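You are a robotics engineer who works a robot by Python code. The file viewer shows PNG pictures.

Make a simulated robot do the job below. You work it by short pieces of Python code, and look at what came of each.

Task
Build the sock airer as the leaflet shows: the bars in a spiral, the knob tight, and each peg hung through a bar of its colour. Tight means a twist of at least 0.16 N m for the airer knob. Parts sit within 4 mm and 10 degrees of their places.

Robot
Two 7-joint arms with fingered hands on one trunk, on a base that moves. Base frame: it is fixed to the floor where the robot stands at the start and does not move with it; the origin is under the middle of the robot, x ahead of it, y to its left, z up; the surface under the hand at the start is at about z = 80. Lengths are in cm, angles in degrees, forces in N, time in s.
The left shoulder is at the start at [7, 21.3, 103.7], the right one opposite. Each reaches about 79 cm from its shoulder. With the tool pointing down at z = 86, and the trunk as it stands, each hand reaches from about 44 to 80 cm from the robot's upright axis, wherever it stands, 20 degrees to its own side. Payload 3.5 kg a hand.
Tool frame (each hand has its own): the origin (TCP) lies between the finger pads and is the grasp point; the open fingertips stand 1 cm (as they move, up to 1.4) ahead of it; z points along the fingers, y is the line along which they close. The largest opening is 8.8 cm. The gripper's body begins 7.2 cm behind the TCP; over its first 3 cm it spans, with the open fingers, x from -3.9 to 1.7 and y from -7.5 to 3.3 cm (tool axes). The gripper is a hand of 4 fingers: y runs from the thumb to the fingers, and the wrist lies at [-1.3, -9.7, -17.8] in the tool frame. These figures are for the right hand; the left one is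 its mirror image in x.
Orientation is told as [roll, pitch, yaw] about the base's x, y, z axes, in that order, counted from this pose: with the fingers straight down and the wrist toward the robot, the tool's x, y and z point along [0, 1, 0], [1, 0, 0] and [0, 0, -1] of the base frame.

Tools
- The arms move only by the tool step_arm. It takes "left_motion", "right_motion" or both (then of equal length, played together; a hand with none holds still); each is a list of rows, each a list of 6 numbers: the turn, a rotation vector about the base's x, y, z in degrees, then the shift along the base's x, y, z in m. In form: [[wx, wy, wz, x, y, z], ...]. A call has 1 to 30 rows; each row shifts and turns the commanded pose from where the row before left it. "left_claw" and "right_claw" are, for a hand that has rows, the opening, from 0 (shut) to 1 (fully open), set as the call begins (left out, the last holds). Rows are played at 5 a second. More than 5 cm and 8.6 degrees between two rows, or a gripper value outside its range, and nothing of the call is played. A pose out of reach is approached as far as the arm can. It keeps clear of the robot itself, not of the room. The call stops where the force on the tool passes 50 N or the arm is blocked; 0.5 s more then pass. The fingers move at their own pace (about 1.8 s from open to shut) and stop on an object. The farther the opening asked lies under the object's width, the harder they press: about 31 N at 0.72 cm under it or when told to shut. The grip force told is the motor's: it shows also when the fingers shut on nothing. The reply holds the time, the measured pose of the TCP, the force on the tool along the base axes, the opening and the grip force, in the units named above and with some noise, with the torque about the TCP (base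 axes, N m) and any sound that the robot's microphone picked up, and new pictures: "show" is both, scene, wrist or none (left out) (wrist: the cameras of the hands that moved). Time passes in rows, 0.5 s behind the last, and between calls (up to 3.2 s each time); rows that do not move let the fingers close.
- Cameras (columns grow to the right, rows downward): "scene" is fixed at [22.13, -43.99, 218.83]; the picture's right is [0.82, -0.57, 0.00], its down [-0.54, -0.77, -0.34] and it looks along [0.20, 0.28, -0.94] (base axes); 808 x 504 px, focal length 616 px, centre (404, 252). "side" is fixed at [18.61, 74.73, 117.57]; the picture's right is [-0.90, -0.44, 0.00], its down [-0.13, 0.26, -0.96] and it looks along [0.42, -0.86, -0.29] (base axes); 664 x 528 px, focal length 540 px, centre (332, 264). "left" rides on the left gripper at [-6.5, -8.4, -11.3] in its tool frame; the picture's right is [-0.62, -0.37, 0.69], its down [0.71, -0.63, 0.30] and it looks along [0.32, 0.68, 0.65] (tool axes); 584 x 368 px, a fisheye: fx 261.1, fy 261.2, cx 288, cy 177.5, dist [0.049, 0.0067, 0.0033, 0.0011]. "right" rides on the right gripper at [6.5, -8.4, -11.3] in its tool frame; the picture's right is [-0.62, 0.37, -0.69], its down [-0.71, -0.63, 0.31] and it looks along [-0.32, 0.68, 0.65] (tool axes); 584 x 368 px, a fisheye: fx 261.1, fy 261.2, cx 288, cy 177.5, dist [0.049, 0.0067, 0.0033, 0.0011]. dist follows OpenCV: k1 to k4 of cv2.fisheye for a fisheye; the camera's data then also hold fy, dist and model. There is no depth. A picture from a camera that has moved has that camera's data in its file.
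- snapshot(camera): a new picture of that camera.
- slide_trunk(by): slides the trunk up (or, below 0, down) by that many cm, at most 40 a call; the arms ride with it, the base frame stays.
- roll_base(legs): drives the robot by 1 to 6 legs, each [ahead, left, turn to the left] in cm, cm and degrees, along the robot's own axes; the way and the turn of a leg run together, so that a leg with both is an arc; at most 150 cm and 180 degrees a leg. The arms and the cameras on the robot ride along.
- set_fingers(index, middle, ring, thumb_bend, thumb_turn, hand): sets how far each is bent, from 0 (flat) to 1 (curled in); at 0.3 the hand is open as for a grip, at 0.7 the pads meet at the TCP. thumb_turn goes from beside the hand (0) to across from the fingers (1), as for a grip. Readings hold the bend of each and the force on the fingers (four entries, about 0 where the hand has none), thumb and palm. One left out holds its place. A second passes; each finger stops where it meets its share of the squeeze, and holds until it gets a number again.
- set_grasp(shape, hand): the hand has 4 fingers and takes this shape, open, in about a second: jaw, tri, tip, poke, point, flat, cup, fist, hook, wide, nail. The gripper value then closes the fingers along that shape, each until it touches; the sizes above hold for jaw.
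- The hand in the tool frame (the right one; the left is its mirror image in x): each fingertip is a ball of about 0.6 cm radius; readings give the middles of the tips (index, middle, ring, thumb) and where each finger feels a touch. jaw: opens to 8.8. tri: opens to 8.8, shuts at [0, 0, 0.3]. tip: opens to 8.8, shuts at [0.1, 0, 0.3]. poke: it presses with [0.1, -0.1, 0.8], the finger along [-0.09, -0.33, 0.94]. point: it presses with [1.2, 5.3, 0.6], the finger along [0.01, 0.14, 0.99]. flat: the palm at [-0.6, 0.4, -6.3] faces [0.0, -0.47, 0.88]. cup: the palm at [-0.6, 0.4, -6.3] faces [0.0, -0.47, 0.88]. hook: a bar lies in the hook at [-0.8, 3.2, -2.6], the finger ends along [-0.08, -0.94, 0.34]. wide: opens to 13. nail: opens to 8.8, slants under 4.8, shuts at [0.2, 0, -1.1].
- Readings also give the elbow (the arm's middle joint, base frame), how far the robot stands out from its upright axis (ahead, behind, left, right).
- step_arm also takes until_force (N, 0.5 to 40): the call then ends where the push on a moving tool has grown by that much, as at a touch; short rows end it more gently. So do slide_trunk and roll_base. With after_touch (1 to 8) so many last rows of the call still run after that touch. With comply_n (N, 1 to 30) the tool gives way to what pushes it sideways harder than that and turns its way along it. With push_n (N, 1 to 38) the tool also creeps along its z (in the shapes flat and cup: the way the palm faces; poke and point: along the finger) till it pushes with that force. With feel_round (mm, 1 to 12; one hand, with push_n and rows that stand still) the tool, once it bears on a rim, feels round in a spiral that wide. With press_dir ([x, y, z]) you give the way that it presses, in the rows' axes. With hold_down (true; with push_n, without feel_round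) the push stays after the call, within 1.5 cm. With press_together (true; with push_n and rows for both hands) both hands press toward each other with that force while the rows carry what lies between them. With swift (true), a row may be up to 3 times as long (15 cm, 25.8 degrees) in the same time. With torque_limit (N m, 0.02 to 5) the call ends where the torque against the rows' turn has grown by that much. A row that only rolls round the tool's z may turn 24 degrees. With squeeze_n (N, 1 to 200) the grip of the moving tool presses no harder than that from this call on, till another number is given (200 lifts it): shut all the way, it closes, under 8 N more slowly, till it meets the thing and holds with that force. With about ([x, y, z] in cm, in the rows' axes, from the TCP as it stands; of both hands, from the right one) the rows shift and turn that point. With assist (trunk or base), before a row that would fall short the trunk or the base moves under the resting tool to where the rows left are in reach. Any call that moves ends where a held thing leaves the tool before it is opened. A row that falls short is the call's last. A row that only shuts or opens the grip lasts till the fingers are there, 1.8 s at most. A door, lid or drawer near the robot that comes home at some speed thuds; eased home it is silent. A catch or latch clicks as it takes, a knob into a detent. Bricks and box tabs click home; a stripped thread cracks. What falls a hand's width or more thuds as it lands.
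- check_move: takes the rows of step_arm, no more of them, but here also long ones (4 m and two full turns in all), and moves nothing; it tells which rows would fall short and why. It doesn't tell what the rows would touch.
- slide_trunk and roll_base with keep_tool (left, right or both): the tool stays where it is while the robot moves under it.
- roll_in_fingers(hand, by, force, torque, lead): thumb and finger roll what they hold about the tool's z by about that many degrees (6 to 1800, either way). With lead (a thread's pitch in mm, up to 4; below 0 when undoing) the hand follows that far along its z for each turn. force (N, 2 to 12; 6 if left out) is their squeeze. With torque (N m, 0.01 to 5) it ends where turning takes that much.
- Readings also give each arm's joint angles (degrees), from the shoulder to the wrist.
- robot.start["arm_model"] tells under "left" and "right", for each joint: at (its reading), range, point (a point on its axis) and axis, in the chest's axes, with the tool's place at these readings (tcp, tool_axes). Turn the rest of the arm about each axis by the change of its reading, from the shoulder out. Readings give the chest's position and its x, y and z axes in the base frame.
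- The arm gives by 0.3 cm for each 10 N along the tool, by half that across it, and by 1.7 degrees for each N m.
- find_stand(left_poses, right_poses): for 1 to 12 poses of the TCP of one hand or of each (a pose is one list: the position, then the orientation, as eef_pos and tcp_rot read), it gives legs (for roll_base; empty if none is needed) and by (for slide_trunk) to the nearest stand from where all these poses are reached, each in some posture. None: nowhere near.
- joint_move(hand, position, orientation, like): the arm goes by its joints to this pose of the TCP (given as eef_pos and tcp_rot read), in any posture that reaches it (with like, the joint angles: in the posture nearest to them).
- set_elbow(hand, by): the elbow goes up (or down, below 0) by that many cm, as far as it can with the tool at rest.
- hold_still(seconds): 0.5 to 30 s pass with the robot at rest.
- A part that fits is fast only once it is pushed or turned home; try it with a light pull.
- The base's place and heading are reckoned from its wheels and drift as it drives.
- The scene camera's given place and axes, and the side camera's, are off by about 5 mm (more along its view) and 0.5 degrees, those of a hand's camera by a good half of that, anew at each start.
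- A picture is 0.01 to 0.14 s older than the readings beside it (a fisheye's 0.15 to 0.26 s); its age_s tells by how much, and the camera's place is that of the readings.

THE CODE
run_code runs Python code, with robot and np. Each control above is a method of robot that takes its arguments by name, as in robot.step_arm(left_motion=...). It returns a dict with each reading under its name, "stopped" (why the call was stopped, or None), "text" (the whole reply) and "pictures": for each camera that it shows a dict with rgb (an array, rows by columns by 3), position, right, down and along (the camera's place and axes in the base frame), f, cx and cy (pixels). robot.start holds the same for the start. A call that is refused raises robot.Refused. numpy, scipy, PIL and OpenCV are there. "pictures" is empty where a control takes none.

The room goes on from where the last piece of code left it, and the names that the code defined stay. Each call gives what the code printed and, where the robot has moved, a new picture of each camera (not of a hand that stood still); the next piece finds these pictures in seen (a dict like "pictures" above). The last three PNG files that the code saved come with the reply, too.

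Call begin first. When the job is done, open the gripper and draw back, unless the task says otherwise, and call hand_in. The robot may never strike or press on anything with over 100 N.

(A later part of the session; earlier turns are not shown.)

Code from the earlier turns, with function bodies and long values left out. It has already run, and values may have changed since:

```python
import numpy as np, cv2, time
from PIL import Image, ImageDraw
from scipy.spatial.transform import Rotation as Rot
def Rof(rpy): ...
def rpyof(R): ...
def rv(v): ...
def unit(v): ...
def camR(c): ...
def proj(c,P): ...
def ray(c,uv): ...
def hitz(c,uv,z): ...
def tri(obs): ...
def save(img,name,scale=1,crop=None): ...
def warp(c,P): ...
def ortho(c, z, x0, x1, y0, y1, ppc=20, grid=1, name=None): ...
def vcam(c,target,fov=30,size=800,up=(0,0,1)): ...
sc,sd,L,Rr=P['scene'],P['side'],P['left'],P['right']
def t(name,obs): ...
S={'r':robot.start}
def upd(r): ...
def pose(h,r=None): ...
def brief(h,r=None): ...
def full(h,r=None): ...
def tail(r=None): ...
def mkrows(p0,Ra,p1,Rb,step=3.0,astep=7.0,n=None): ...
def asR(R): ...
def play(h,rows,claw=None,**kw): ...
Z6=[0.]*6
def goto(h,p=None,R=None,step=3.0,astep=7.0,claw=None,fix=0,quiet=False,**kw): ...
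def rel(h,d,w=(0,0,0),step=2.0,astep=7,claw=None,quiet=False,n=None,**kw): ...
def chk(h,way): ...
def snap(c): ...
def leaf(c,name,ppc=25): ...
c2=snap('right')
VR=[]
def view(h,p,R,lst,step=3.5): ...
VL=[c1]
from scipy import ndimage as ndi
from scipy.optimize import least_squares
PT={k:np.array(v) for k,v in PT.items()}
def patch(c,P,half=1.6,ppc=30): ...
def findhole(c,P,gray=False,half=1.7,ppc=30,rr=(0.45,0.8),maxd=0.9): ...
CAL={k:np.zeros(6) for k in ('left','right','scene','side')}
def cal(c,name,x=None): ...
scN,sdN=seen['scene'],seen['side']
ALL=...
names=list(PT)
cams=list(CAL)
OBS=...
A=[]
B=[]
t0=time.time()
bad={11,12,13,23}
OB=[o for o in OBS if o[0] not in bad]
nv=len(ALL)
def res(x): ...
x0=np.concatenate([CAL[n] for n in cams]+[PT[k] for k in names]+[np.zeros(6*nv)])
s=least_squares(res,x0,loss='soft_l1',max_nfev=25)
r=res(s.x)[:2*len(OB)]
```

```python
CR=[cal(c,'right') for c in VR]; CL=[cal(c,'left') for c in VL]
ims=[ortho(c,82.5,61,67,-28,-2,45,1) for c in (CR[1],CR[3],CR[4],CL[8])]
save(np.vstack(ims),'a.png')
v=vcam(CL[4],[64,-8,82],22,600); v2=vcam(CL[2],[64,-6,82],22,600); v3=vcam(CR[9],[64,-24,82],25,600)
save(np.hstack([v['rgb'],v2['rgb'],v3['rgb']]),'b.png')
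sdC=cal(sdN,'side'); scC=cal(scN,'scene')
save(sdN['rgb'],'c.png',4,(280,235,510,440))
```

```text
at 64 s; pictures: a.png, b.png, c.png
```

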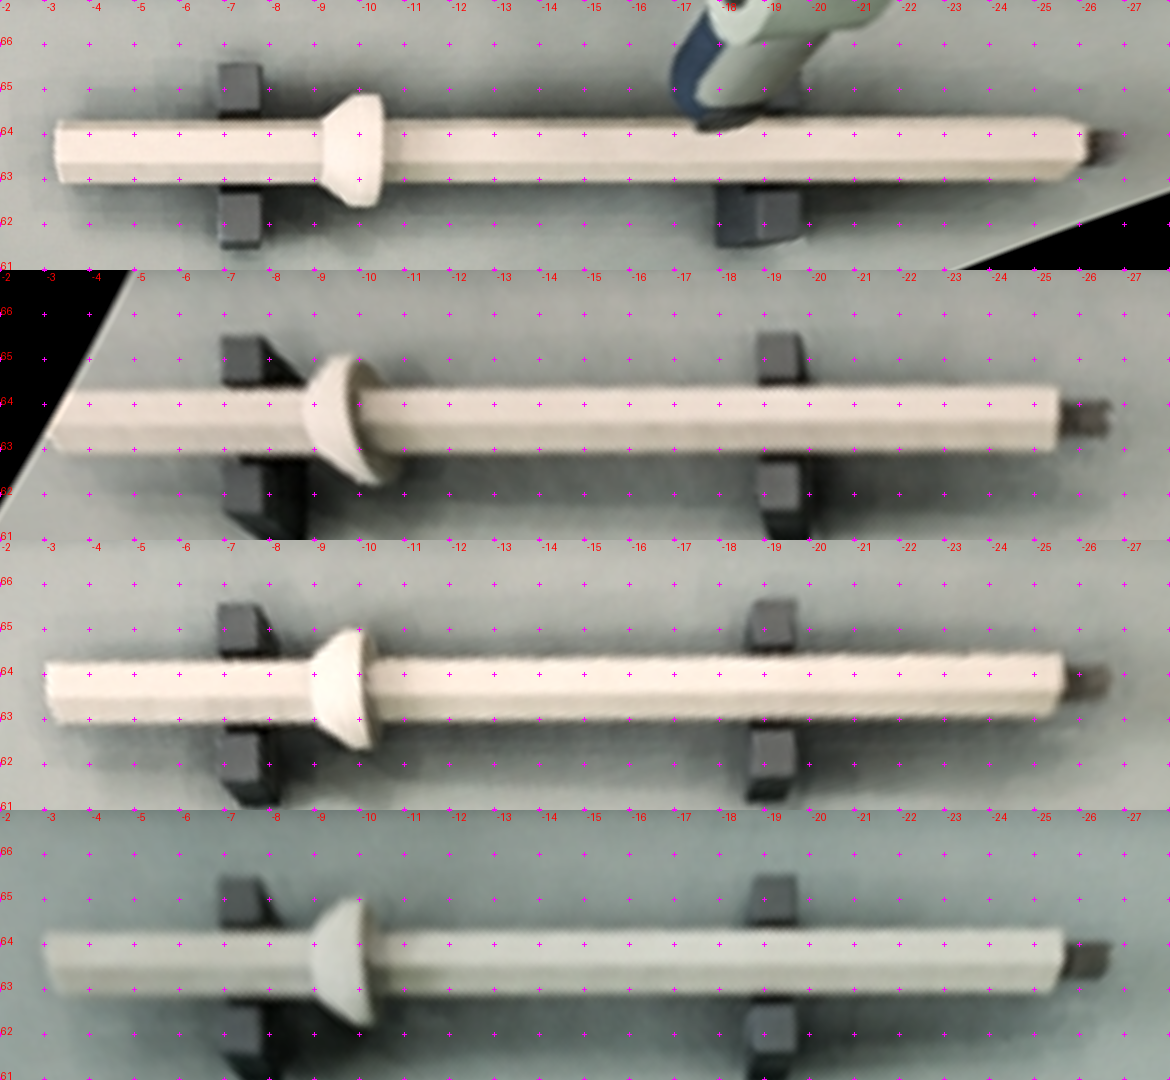

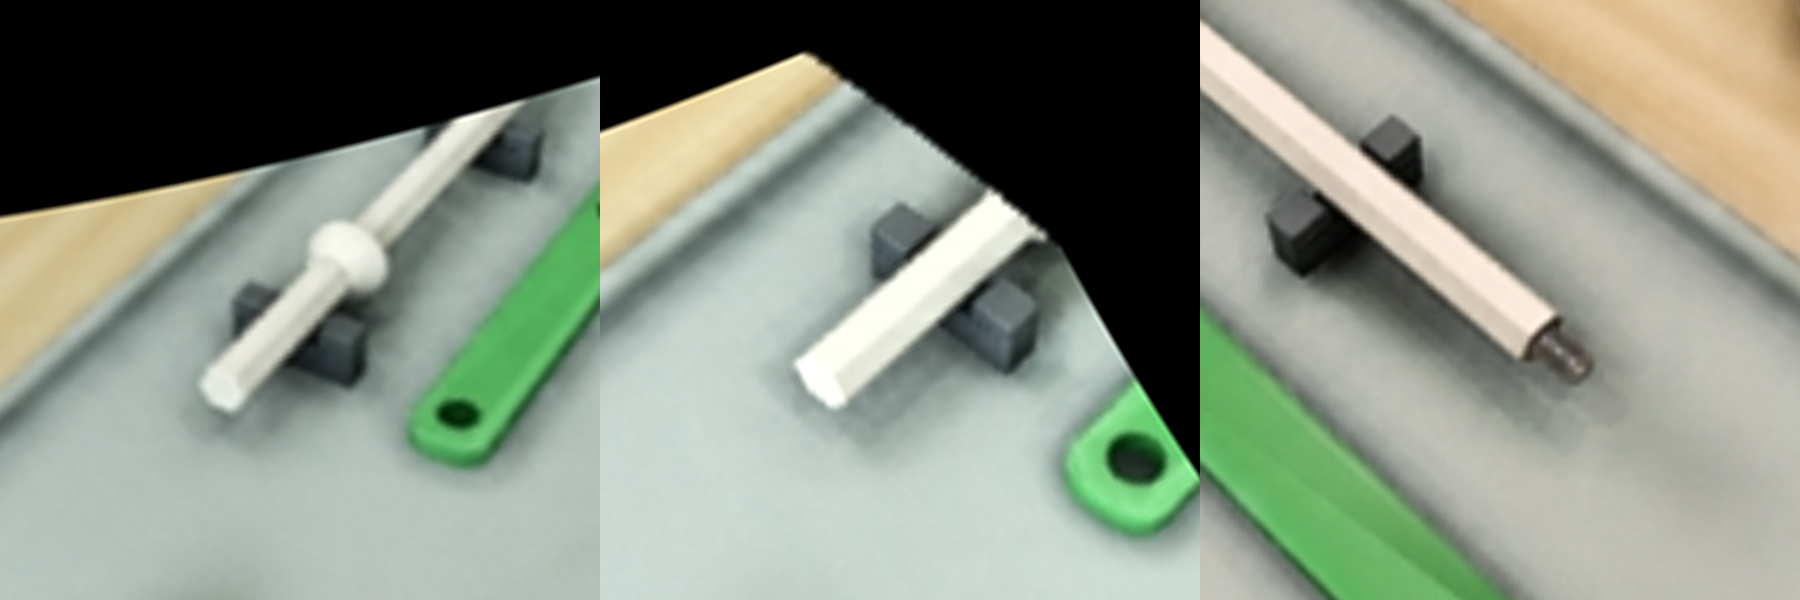

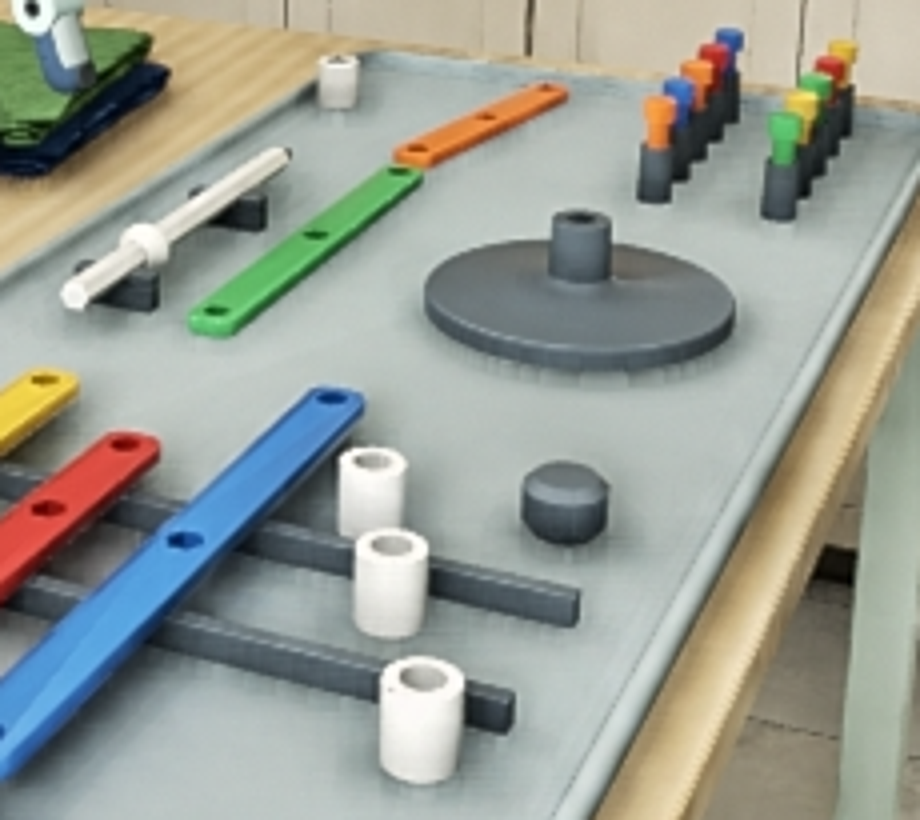

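```python
ims=[];ims2=[]
def claw(h,v,n=2,**kw):
    return play(h,[Z6]*n,claw=v,**kw)
for shp,vals in (('jaw',(0.5,0.3,0.12)),('tri',(0.3,)),('tip',(0.5,0.28)),('nail',(0.5,0.28))):
    r=upd(robot.set_grasp(shape=shp,hand='left'))
    for v in vals:
        r=claw('left',v,show='both'); r=upd(robot.hold_still(seconds=0.5))
        print(shp,v,r['left_finger_gap'],r['left_bend'],r['left_fingertips'])
        ims.append(snap('side')['rgb'][110:280,170:340]); ims2.append(snap('left')['rgb'][120:330,170:380])
r=upd(robot.set_grasp(shape='jaw',hand='left'))
save(np.vstack([np.hstack(ims[:4]),np.hstack(ims[4:])]),'a.png',2.5)
save(np.vstack([np.hstack(ims2[:4]),np.hstack(ims2[4:])]),'b.png',2)
```

```text
jaw 0.5 4.36 [0.5, 0.5, 0.5, 0.51, 1.0] [[-0.53, 2.84, 0.33], [0.91, 2.72, 0.24], [2.28, 2.77, 0.04], [-0.02, -2.88, 0.14]]
jaw 0.3 2.57 [0.58, 0.58, 0.58, 0.58, 1.0] [[-0.51, 1.9, 0.33], [0.93, 1.89, 0.27], [2.36, 2.05, -0.02], [0.14, -1.99, 0.31]]
jaw 0.12 1.02 [0.65, 0.65, 0.65, 0.65, 1.0] [[-0.53, 1.05, 0.3], [0.88, 1.07, 0.43], [2.31, 1.22, -0.04], [-0.02, -1.16, 0.19]]
tri 0.3 2.76 [0.59, 0.58, 0.95, 0.57, 1.0] [[-0.67, 1.87, 0.36], [0.84, 1.97, 0.32], [2.11, -0.61, -4.58], [0.0, -2.04, 0.17]]
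tip 0.5 4.33 [0.5, 0.93, 0.95, 0.51, 1.0] [[-0.01, 2.79, 0.29], [0.8, -0.28, -3.94], [2.06, -0.59, -4.56], [-0.01, -2.89, 0.22]]
tip 0.28 2.51 [0.58, 0.93, 0.95, 0.59, 1.0] [[-0.04, 1.8, 0.31], [0.64, -0.36, -3.95], [2.06, -0.59, -4.56], [-0.03, -1.92, 0.24]]
nail 0.5 4.34 [0.57, 0.93, 0.95, 0.38, 1.0] [[-0.13, 2.85, -1.09], [0.71, -0.25, -3.91], [2.06, -0.59, -4.56], [-0.11, -2.79, -1.03]]
nail 0.28 2.45 [0.7, 0.93, 0.95, 0.5, 1.0] [[-0.2, 1.88, -0.99], [0.71, -0.25, -3.91], [2.03, -0.6, -4.71], [-0.08, -1.96, -1.08]]
at 87 s; pictures: scene, side, a.png, b.png
```

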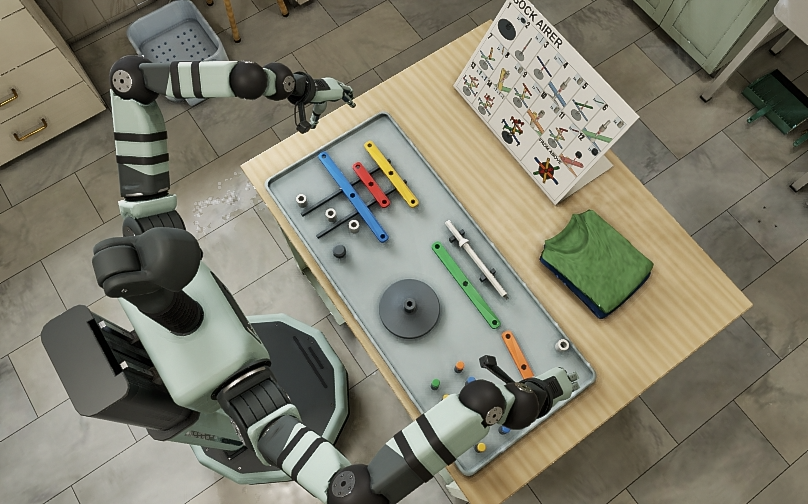

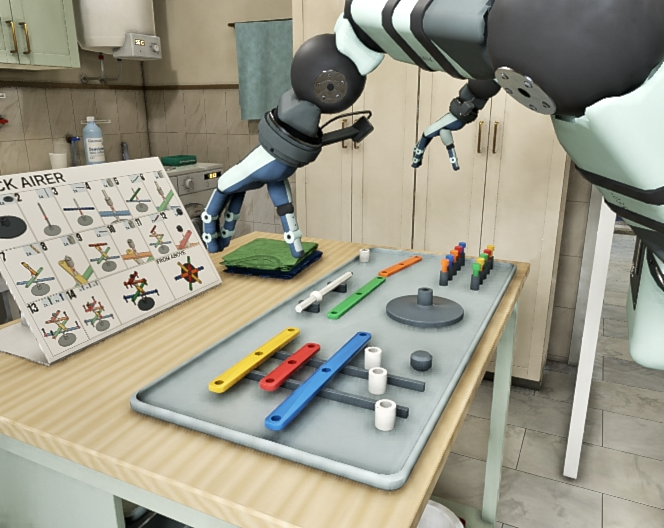

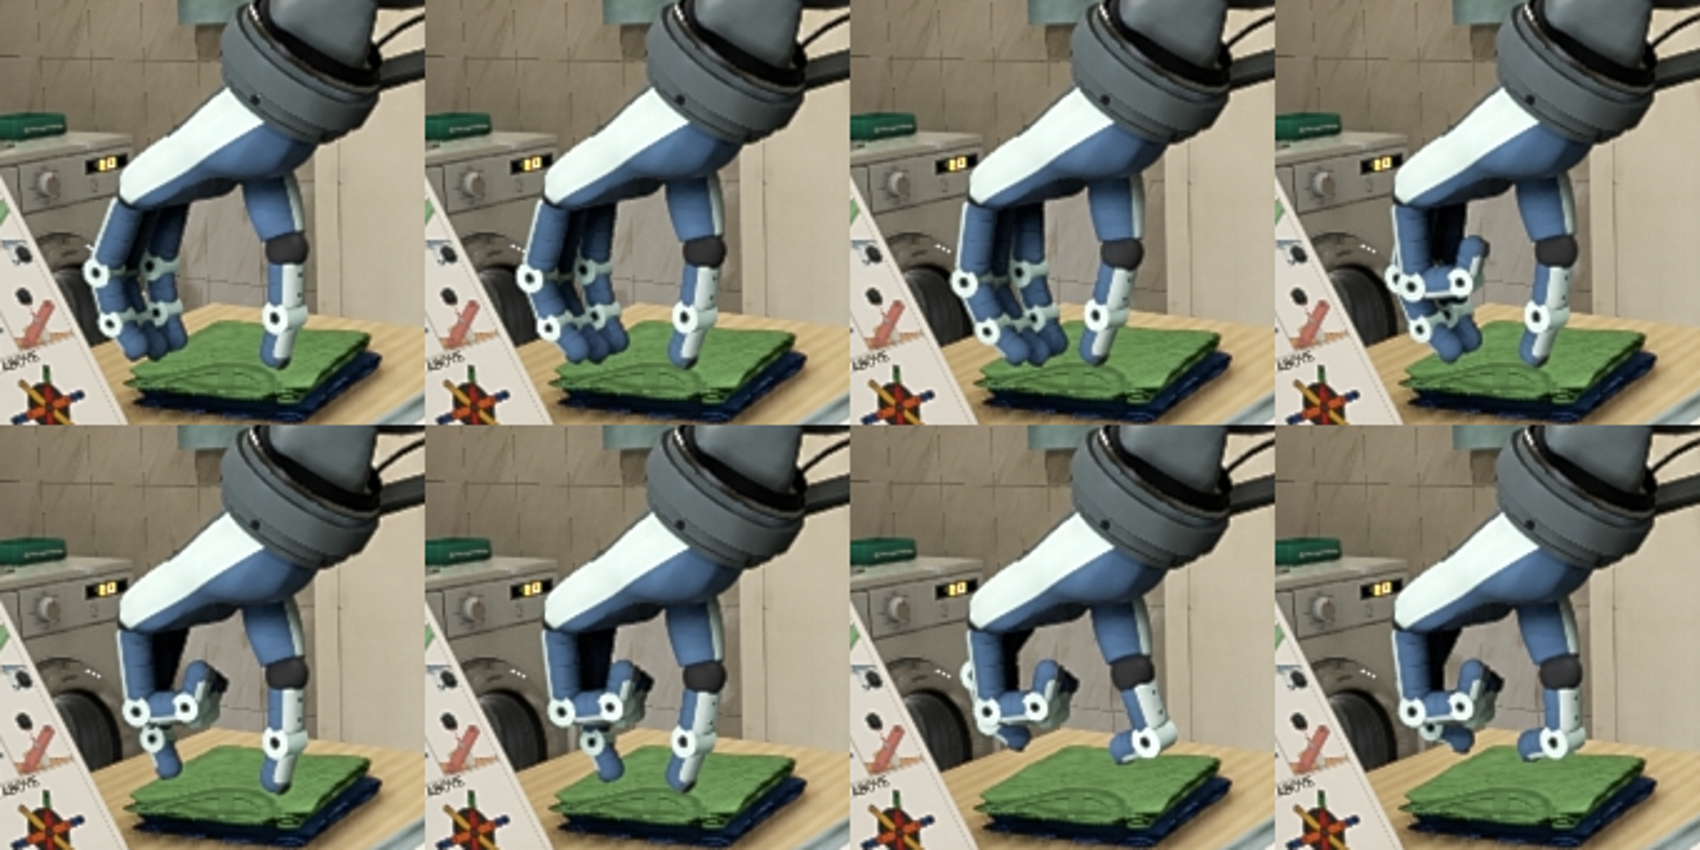

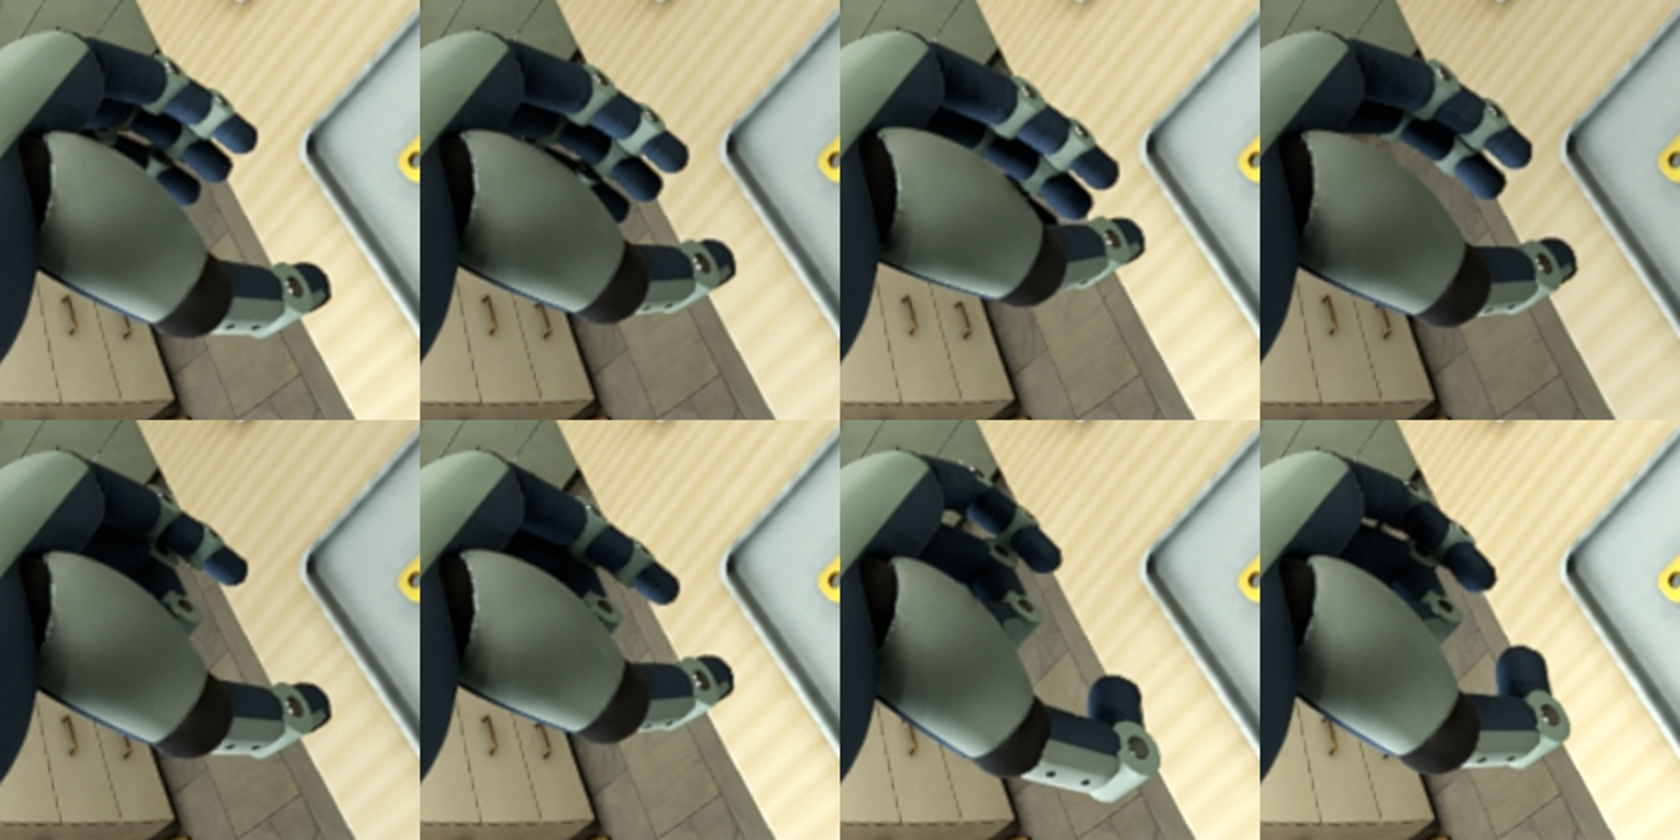

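```python
def Rax(y,z):
    y=unit(y); z=unit(z); return np.array([np.cross(y,z),y,z]).T
Rpick=Rof([0,-30,0]); ax=np.array([63.62,-14.3,82.5]); Ppick=ax-0.2*Rpick[:,2]
Rins=Rax([.866,-.5,0],[-.5,-.866,0]); print(rpyof(Rins),Rins)
way=[([56,-5,98],Rpick),(Ppick-7*Rpick[:,2],Rpick),(Ppick,Rpick),(Ppick+[0,0,10],Rpick),([55,-12,102],Rof([0,-20,0])),([48,-13,102],Rins),([44.2,-15.2,99],Rins),([44.2,-15.2,92],Rins)]
r=chk('left',way)
Rins2=Rax([.866,.5,0],[.5,-.866,0])
way2=way[:5]+[([48,-13,102],Rins2),([44.2,-15.2,99],Rins2),([44.2,-15.2,92],Rins2)]
r=chk('left',way2)
```

```text
[-90.      0.    -30.001] [[ 0.     0.866 -0.5  ]
 [-0.    -0.5   -0.866]
 [-1.     0.     0.   ]]
17 rows: every row is in reach
left fingertips at the last pose, as now bent (base frame): [[48.5, -17.8, 92.5], [48.3, -17.8, 91.1], [48.3, -17.6, 89.7], [39.9, -12.7, 92.1]]
16 rows: left hand would fall short: row 15, 16 (row 15: the arm would meet the robot's body; short by 5.2 cm and 0.0 degrees; another posture of the arm reaches the last pose; with assist the robot looks for a place from which the rows are in reach)
left fingertips at the last pose, as now bent (base frame): [[48.7, -12.8, 92.5], [48.5, -13.0, 91.1], [48.4, -12.9, 89.7], [40.0, -17.7, 92.1]]
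at 87 s; pictures: scene, side
```

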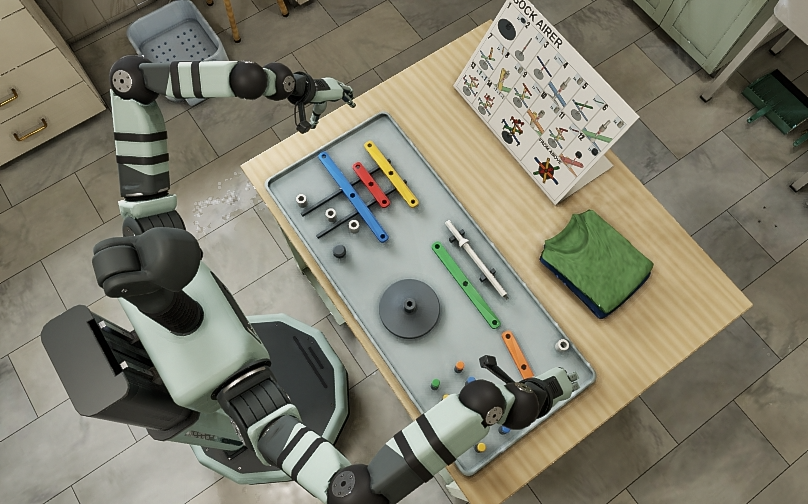

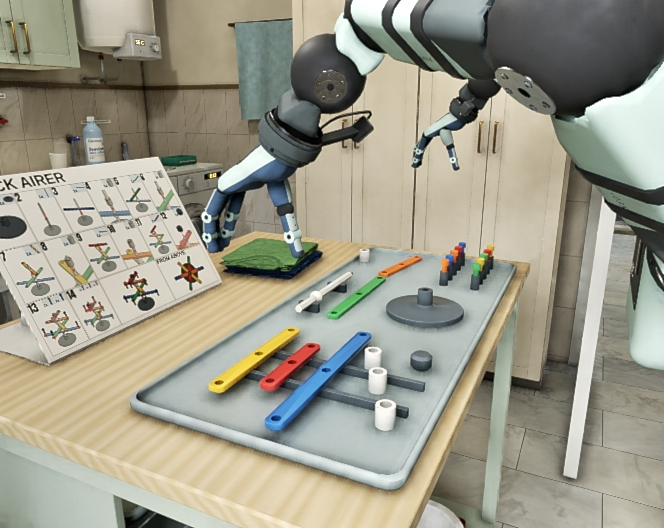

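```python
AM=robot.start['arm_model']
def fk(h,q):
    m=AM[h]; R=np.eye(3); t=np.zeros(3); pts=[]
    for i in range(7):
        p=np.array(m['point'][i]); a=unit(m['axis'][i]); pts.append(R@p+t)
        Ri=rv(a*(q[i]-m['at'][i])); t=R@(p-Ri@p)+t; R=R@Ri
    return np.array(pts),R@np.array(m['tcp'])+t,R@np.array(m['tool_axes']).T
def links(h,r=None):
    r=r or S['r']; pts,p,R=fk(h,r[h+'_joint angles']); C=np.array(r['chest axes']).T; o=np.array(r['chest position'])
    W=pts@C.T+o; print(h,'q',r[h+'_joint angles'],'elbow',W[3].round(1),'j5',W[4].round(1),'j6',W[5].round(1),'j7',W[6].round(1),'tcp',(C@p+o).round(1))
goto('left',[56,-5,98],Rpick,claw=0.32); tail(); links('left')
goto('left',Ppick-6*Rpick[:,2],Rpick,fix=2); tail(); links('left')
r=upd(robot.hold_still(seconds=0.5)); full('left')
```

```text
left pos [55.82, -4.88, 98.03] rot [0.3, -29.8, 0.1] F [-0.5, 0.4, -0.4] T [0.0, 0.0, 0.01] gap 2.76 gf 0.1 stop: None
left joints allow a turn about the tool's z of: [160.0, -20.0]
left q [134.1, -6.1, 64.1, 99.0, 70.8, 26.0, 15.9] elbow [ 28.9  15.3 122.9] j5 [ 33.7  -4.6 113.9] j6 [ 38.5  -3.7 108.6] j7 [ 43.5  -3.7 106.4] tcp [55.7 -4.8 98. ]
left pos [60.41, -14.61, 87.7] rot [0.2, -30.1, 0.4] F [0.5, 0.6, -0.2] T [0.01, 0.01, 0.01] gap 2.76 gf 0.1 stop: None
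left joints allow a turn about the tool's z of: [130.0, -10.0]
left q [105.9, -21.8, 68.0, 63.2, 67.1, 41.5, -3.9] elbow [ 32.7   7.8 110.2] j5 [ 39.7 -12.8 104.9] j6 [ 42.9 -13.1  98.4] j7 [ 48.  -13.1  96.3] tcp [ 60.2 -14.3  87.9]
left pos [60.39, -14.64, 87.71] rot [0.2, -30.1, 0.4] F [-0.4, -0.1, -0.9] T [-0.01, 0.0, -0.02] gap 2.76 gf 0.1 stop: None
   bend [0.57, 0.57, 0.57, 0.58, 1.0] ff [0.0, 0.0, 0.1, 0.0, 0.1, 0.0] tips [[-0.48, 2.09, 0.21], [0.89, 2.06, 0.33], [2.23, 2.07, 0.14], [-0.08, -2.17, 0.25]] q [106.0, -21.8, 68.0, 63.2, 67.2, 41.5, -3.8] elbow [32.65, 7.78, 110.38]
at 93 s; pictures: scene, left, side
```

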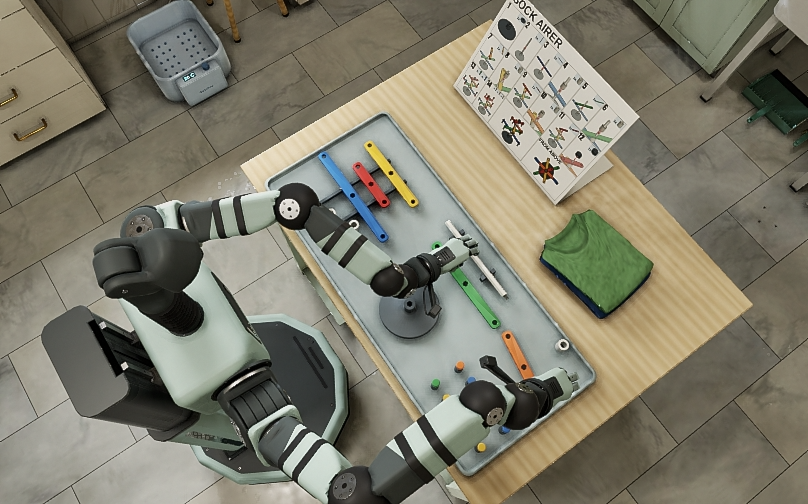

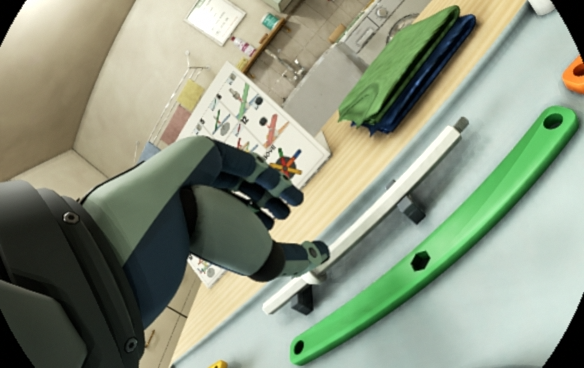

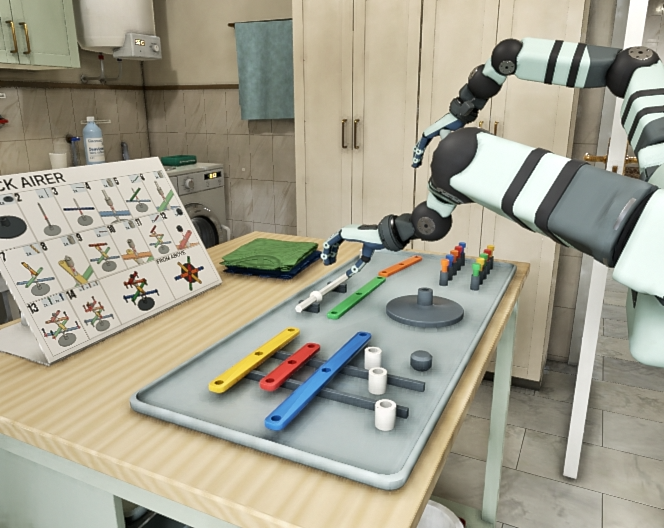

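```python
def overlay(c,pts,name=None,scale=3,crop=None,col=(255,0,0),lines=()):
    im=Image.fromarray(c['rgb']); crop=crop or (0,0,im.width,im.height)
    im=im.crop(crop); im=im.resize((int(im.width*scale),int(im.height*scale)),Image.BICUBIC); d=ImageDraw.Draw(im)
    f=lambda P:(proj(c,P)+.5-np.array(crop[:2]))*scale
    for P in pts:
        u,v=f(P); d.line([u-4,v,u+4,v],fill=col); d.line([u,v-4,u,v+4],fill=col)
    for Ls in lines:
        d.line([tuple(x) for x in f(np.array(Ls))],fill=col)
    if name: im.save(name)
    return np.array(im)
def csnap(h): return cal(snap(h),h)
c=csnap('left')
hexl=[[[63.62+.693*np.cos(a),y,82.5+.693*np.sin(a)] for y in np.linspace(-3.25,-25.55,20)] for a in np.radians([60,120,180,240])]
p,R=pose('left')
overlay(c,[PT['g0'],PT['g1'],PT['g2']]+[p+R@np.array(t) for t in S['r']['left_fingertips']],'a.png',3,(230,80,584,368),lines=hexl)
for d in ([0,.1,0],[0,.1,0],[0,.1,0],[0,.1,0],[0,-.1,0],[0,-.1,0],[0,0,0],[.1,0,0],[.1,0,0],[-.1,0,0],[0,0,.1],[0,0,.1],[0,0,0]):
    p0,_=pose('left'); rel('left',d,quiet=True); p1,_=pose('left'); print(d,p1-p0,p1,S['r']['left_tcp_rot'])
```

```text
[0, 0.1, 0] [0.04 0.38 0.13] [ 60.43 -14.26  87.84] [0.2, -30.1, 0.4]
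[0, 0.1, 0] [-0.02 -0.01  0.02] [ 60.41 -14.27  87.86] [0.2, -30.1, 0.4]
[0, 0.1, 0] [-0.13  0.11  0.  ] [ 60.28 -14.16  87.86] [0.2, -30.1, 0.4]
[0, 0.1, 0] [0.09 0.1  0.06] [ 60.37 -14.06  87.92] [0.2, -30.1, 0.4]
[0, -0.1, 0] [-0.15 -0.06 -0.22] [ 60.22 -14.12  87.7 ] [0.2, -30.1, 0.4]
[0, -0.1, 0] [ 0.19 -0.03 -0.03] [ 60.41 -14.15  87.67] [0.2, -30.1, 0.4]
[0, 0, 0] [0. 0. 0.] [ 60.41 -14.15  87.67] [0.2, -30.1, 0.4]
[0.1, 0, 0] [ 0.19 -0.01  0.09] [ 60.6  -14.16  87.76] [0.2, -30.1, 0.4]
[0.1, 0, 0] [-0.01  0.04 -0.02] [ 60.59 -14.12  87.74] [0.2, -30.1, 0.4]
[-0.1, 0, 0] [-0.08 -0.16  0.03] [ 60.51 -14.28  87.77] [0.2, -30.1, 0.4]
[0, 0, 0.1] [0.07 0.06 0.15] [ 60.58 -14.22  87.92] [0.2, -30.1, 0.4]
[0, 0, 0.1] [0.01 0.   0.  ] [ 60.59 -14.22  87.92] [0.2, -30.1, 0.4]
[0, 0, 0] [0.   0.01 0.01] [ 60.59 -14.21  87.93] [0.2, -30.1, 0.4]
at 100 s; pictures: scene, side, a.png
```

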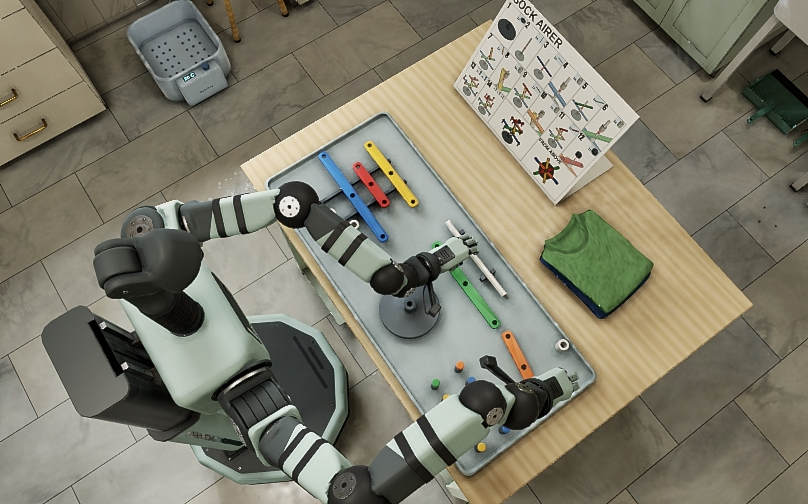

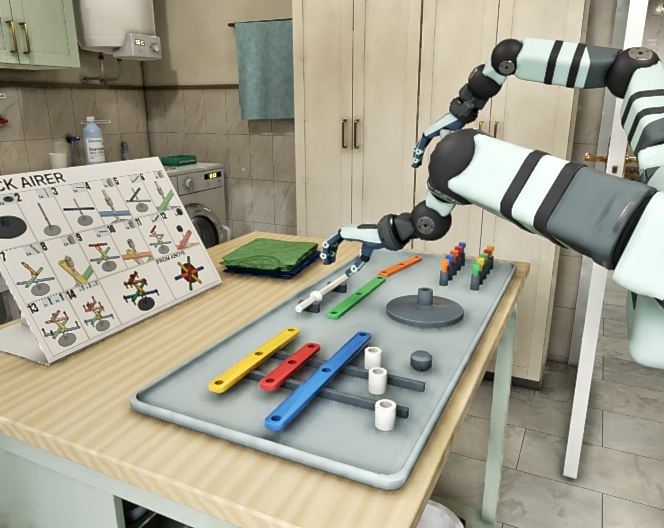

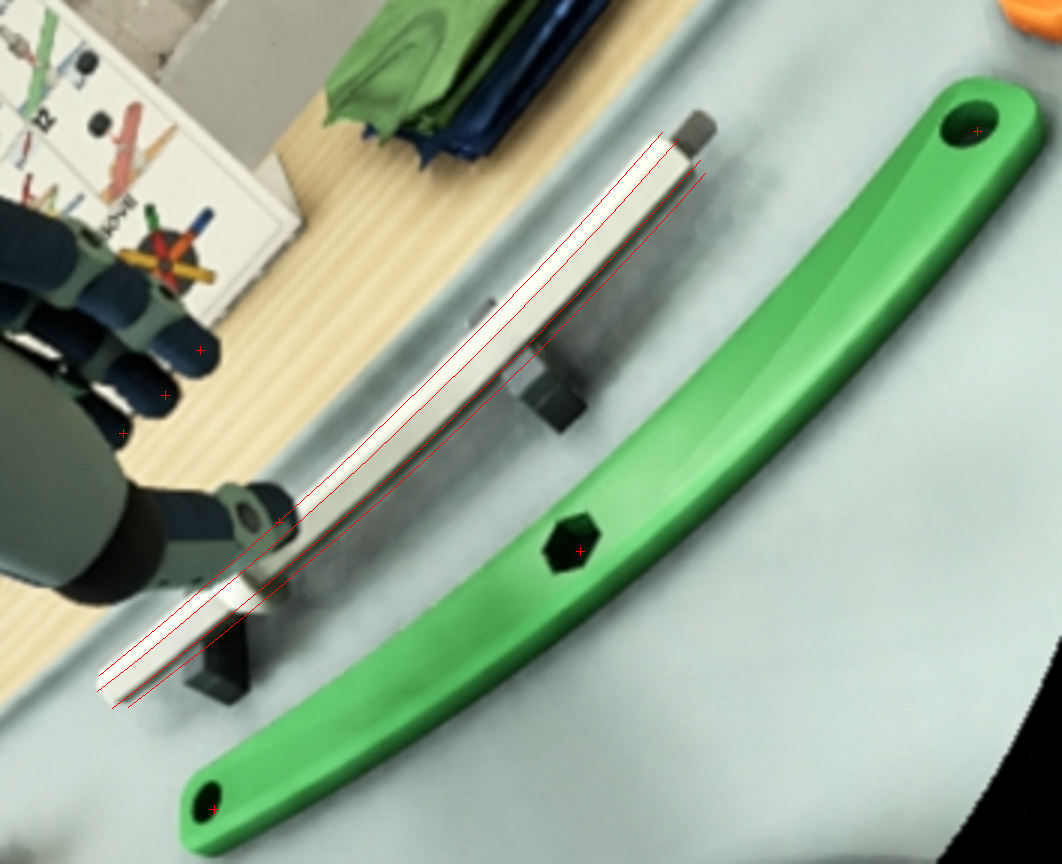

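```python
def locate(c,keys,gray=('sock',)):
    ob=[]
    for k in keys:
        f=findhole(c,PT[k],k in gray)
        if f: ob.append((k,f[0]))
    def res(d):
        cc=dict(c); cc['position']=np.array(c['position'])+d
        return np.concatenate([proj(cc,PT[k])-uv for k,uv in ob])
    s=least_squares(res,np.zeros(3)); return s.x,len(ob),np.abs(s.fun).max()
cum=np.zeros(3)
for d in ([0,0,0],[0,.1,0],[0,.1,0],[0,-.1,0],[0,-.1,0],[.1,0,0],[-.1,0,0],[0,0,.1],[0,0,-.1],[0,0,0.02],[0,0,-.02],[0,0,0]):
    rel('left',d,quiet=True); cum+=d; pa,_=pose('left'); upd(robot.hold_still(seconds=0.5)); p1,R1=pose('left'); c0=snap('left'); c=cal(c0,'left')
    e,n,m=locate(c,['g0','g1','g2'])
    print(cum,'read',pa,p1,'camTCP',np.array(c0['position'])-R1@np.array([-6.5,-8.4,-11.3]),'err',e,'true',np.array(c0['position'])-R1@np.array([-6.5,-8.4,-11.3])+e,n,round(m,2))
```

```text
[0. 0. 0.] read [ 60.6  -14.21  87.92] [ 60.59 -14.21  87.92] camTCP [ 60.567 -14.151  87.996] err [-0.113 -0.085 -0.099] true [ 60.454 -14.236  87.897] 2 0.14
[0.  0.1 0. ] read [ 60.52 -14.15  87.97] [ 60.47 -14.15  87.96] camTCP [ 60.507 -13.981  88.106] err [-0.093 -0.159 -0.17 ] true [ 60.414 -14.139  87.936] 3 0.15
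[0.  0.2 0. ] read [ 60.41 -14.06  87.97] [ 60.42 -14.05  87.98] camTCP [ 60.567 -14.051  88.036] err [-0.132 -0.026 -0.069] true [ 60.435 -14.076  87.968] 3 0.31
[0.  0.1 0. ] read [ 60.42 -14.05  87.97] [ 60.42 -14.05  87.97] camTCP [ 60.567 -14.051  88.036] err [-0.135 -0.025 -0.073] true [ 60.432 -14.076  87.963] 3 0.3
[0. 0. 0.] read [ 60.55 -14.25  88.04] [ 60.53 -14.26  88.02] camTCP [ 60.527 -14.151  88.016] err [-0.113 -0.054 -0.044] true [ 60.414 -14.204  87.972] 2 0.26
[0.1 0.  0. ] read [ 60.45 -14.27  87.97] [ 60.55 -14.3   87.97] camTCP [ 60.704 -14.173  88.079] err [-0.149 -0.113 -0.086] true [ 60.555 -14.286  87.993] 2 0.4
[0. 0. 0.] read [ 60.42 -14.07  88.1 ] [ 60.41 -14.09  88.09] camTCP [ 60.544 -14.183  88.029] err [-0.095 -0.051 -0.063] true [ 60.449 -14.233  87.966] 2 0.2
[0.  0.  0.1] read [ 60.41 -14.1   88.08] [ 60.41 -14.1   88.08] camTCP [ 60.534 -14.183  88.019] err [-0.103 -0.071 -0.039] true [ 60.431 -14.254  87.98 ] 3 0.31
[0. 0. 0.] read [ 60.41 -14.1   88.08] [ 60.41 -14.09  88.09] camTCP [ 60.534 -14.183  88.019] err [-0.093 -0.056 -0.059] true [ 60.441 -14.239  87.96 ] 2 0.24
[0.   0.   0.02] read [ 60.41 -14.09  88.09] [ 60.41 -14.09  88.09] camTCP [ 60.534 -14.183  88.019] err [-0.101 -0.069 -0.034] true [ 60.433 -14.251  87.984] 3 0.31
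[0. 0. 0.] read [ 60.41 -14.1   88.08] [ 60.41 -14.1   88.09] camTCP [ 60.534 -14.183  88.019] err [-0.097 -0.059 -0.058] true [ 60.437 -14.241  87.961] 2 0.22
[0. 0. 0.] read [ 60.41 -14.09  88.09] [ 60.41 -14.1   88.09] camTCP [ 60.534 -14.183  88.019] err [-0.098 -0.066 -0.037] true [ 60.436 -14.249  87.981] 3 0.31
at 110 s; pictures: scene, side
```

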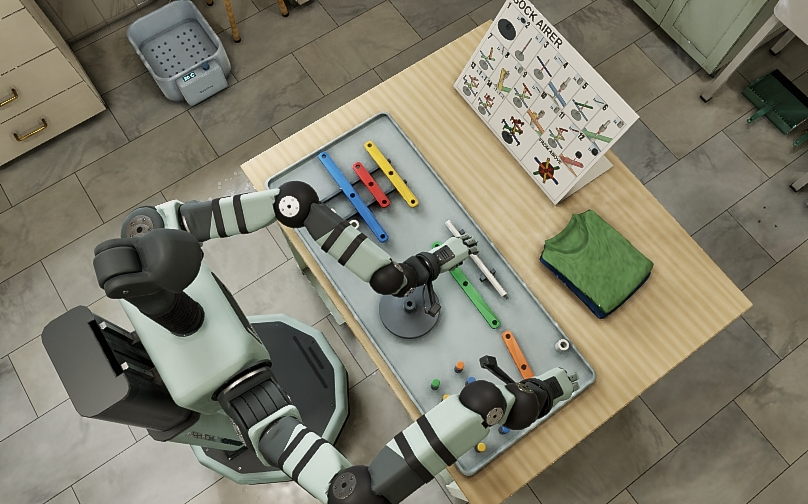

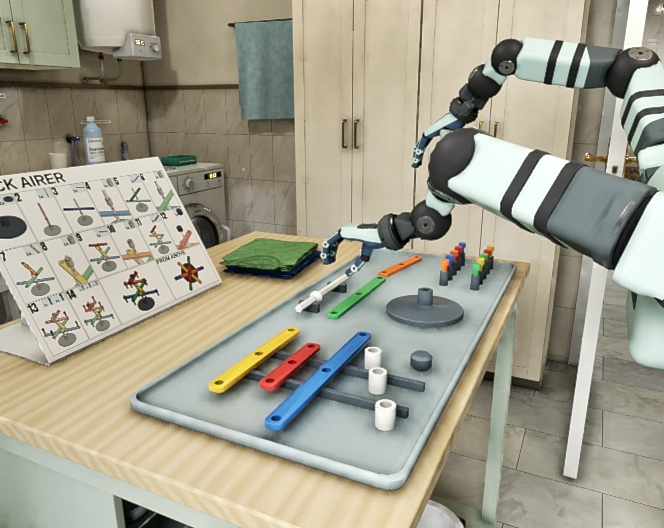

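```python
lib3=r'''
CMD={}
def sync(h): CMD[h]=pose(h)
def play(h,rows,claw=None,alpha=0.25,**kw):
    for i in range(0,len(rows),30):
        rr=[list(map(float,x)) for x in rows[i:i+30]]
        a={h+'_motion':rr}
        if claw is not None: a[h+'_claw']=float(claw)
        r=upd(robot.step_arm(**a,**kw))
        p,R=CMD[h]
        for x in rr: p=p+100*np.array(x[3:]); R=rv(x[:3])@R
        pm,Rm=pose(h); dw=Rot.from_matrix(Rm@R.T).as_rotvec()
        short='out of reach' in r['text'] or 'short by' in r['text']
        if r['stopped'] or short or any(k in kw for k in('push_n','comply_n','about')) or np.linalg.norm(pm-p)>0.6 or np.linalg.norm(dw)>0.035:
            CMD[h]=(pm,Rm)
            if short: tail(r)
        else:
            mv=np.abs(np.array(rr)[:,3:].sum(0)).max()>0.01
            al=alpha if mv else 0
            CMD[h]=(p+al*(pm-p),Rot.from_rotvec(al*dw).as_matrix()@R)
        if r['stopped'] or short: break
    return r
def goto(h,p=None,R=None,step=3.0,astep=7.0,claw=None,quiet=False,n=None,**kw):
    p0,Ra=CMD[h]
    p=p0 if p is None else np.array(p,float); R=Ra if R is None else asR(R)
    r=play(h,mkrows(p0,Ra,p,R,step,astep,n),claw,**kw)
    if not quiet or r['stopped']: brief(h)
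    return r
def hold(t=0.5): return upd(robot.hold_still(seconds=t))
def shifted(c,e):
    cc=dict(c); cc['position']=np.array(c['position'])+e; return cc
'''
open('/workdir/lib3.py','w').write(lib3); exec(lib3)
sync('right'); CMD['left']=(np.array([60.48,-14.22,87.97]),Rof([0.1,-30.05,0.2]))
cc=shifted(c,e)
overlay(cc,[PT['g0'],PT['g1'],PT['g2']],'a.png',3,(230,80,584,368),lines=hexl)
goto('left',Ppick-2.5*Rpick[:,2],Rpick,step=1,until_force=4); hold(); links('left')
c=csnap('left'); e,n,m=locate(c,['g0','g1','g2']); print(e,n,m); cc=shifted(c,e)
p,R=pose('left')
overlay(cc,[PT['g0'],PT['g1'],PT['g2']],'b.png',3,(230,40,584,368),lines=hexl)
```

```text
left pos [62.3, -14.37, 84.85] rot [0.2, -30.0, -0.1] F [0.1, 0.1, -0.4] T [0.02, -0.02, -0.02] gap 2.76 gf 0.0 stop: None
left q [98.6, -20.0, 69.5, 58.4, 59.8, 46.9, -14.4] elbow [ 33.7   8.4 107.1] j5 [ 42.2 -11.7 102.1] j6 [ 44.8 -13.   95.5] j7 [ 49.8 -13.   93.4] tcp [ 62.1 -14.2  85. ]
[-0.112 -0.046 -0.083] 2 0.18416050760959024
at 113 s; pictures: scene, left, side, a.png, b.png
```

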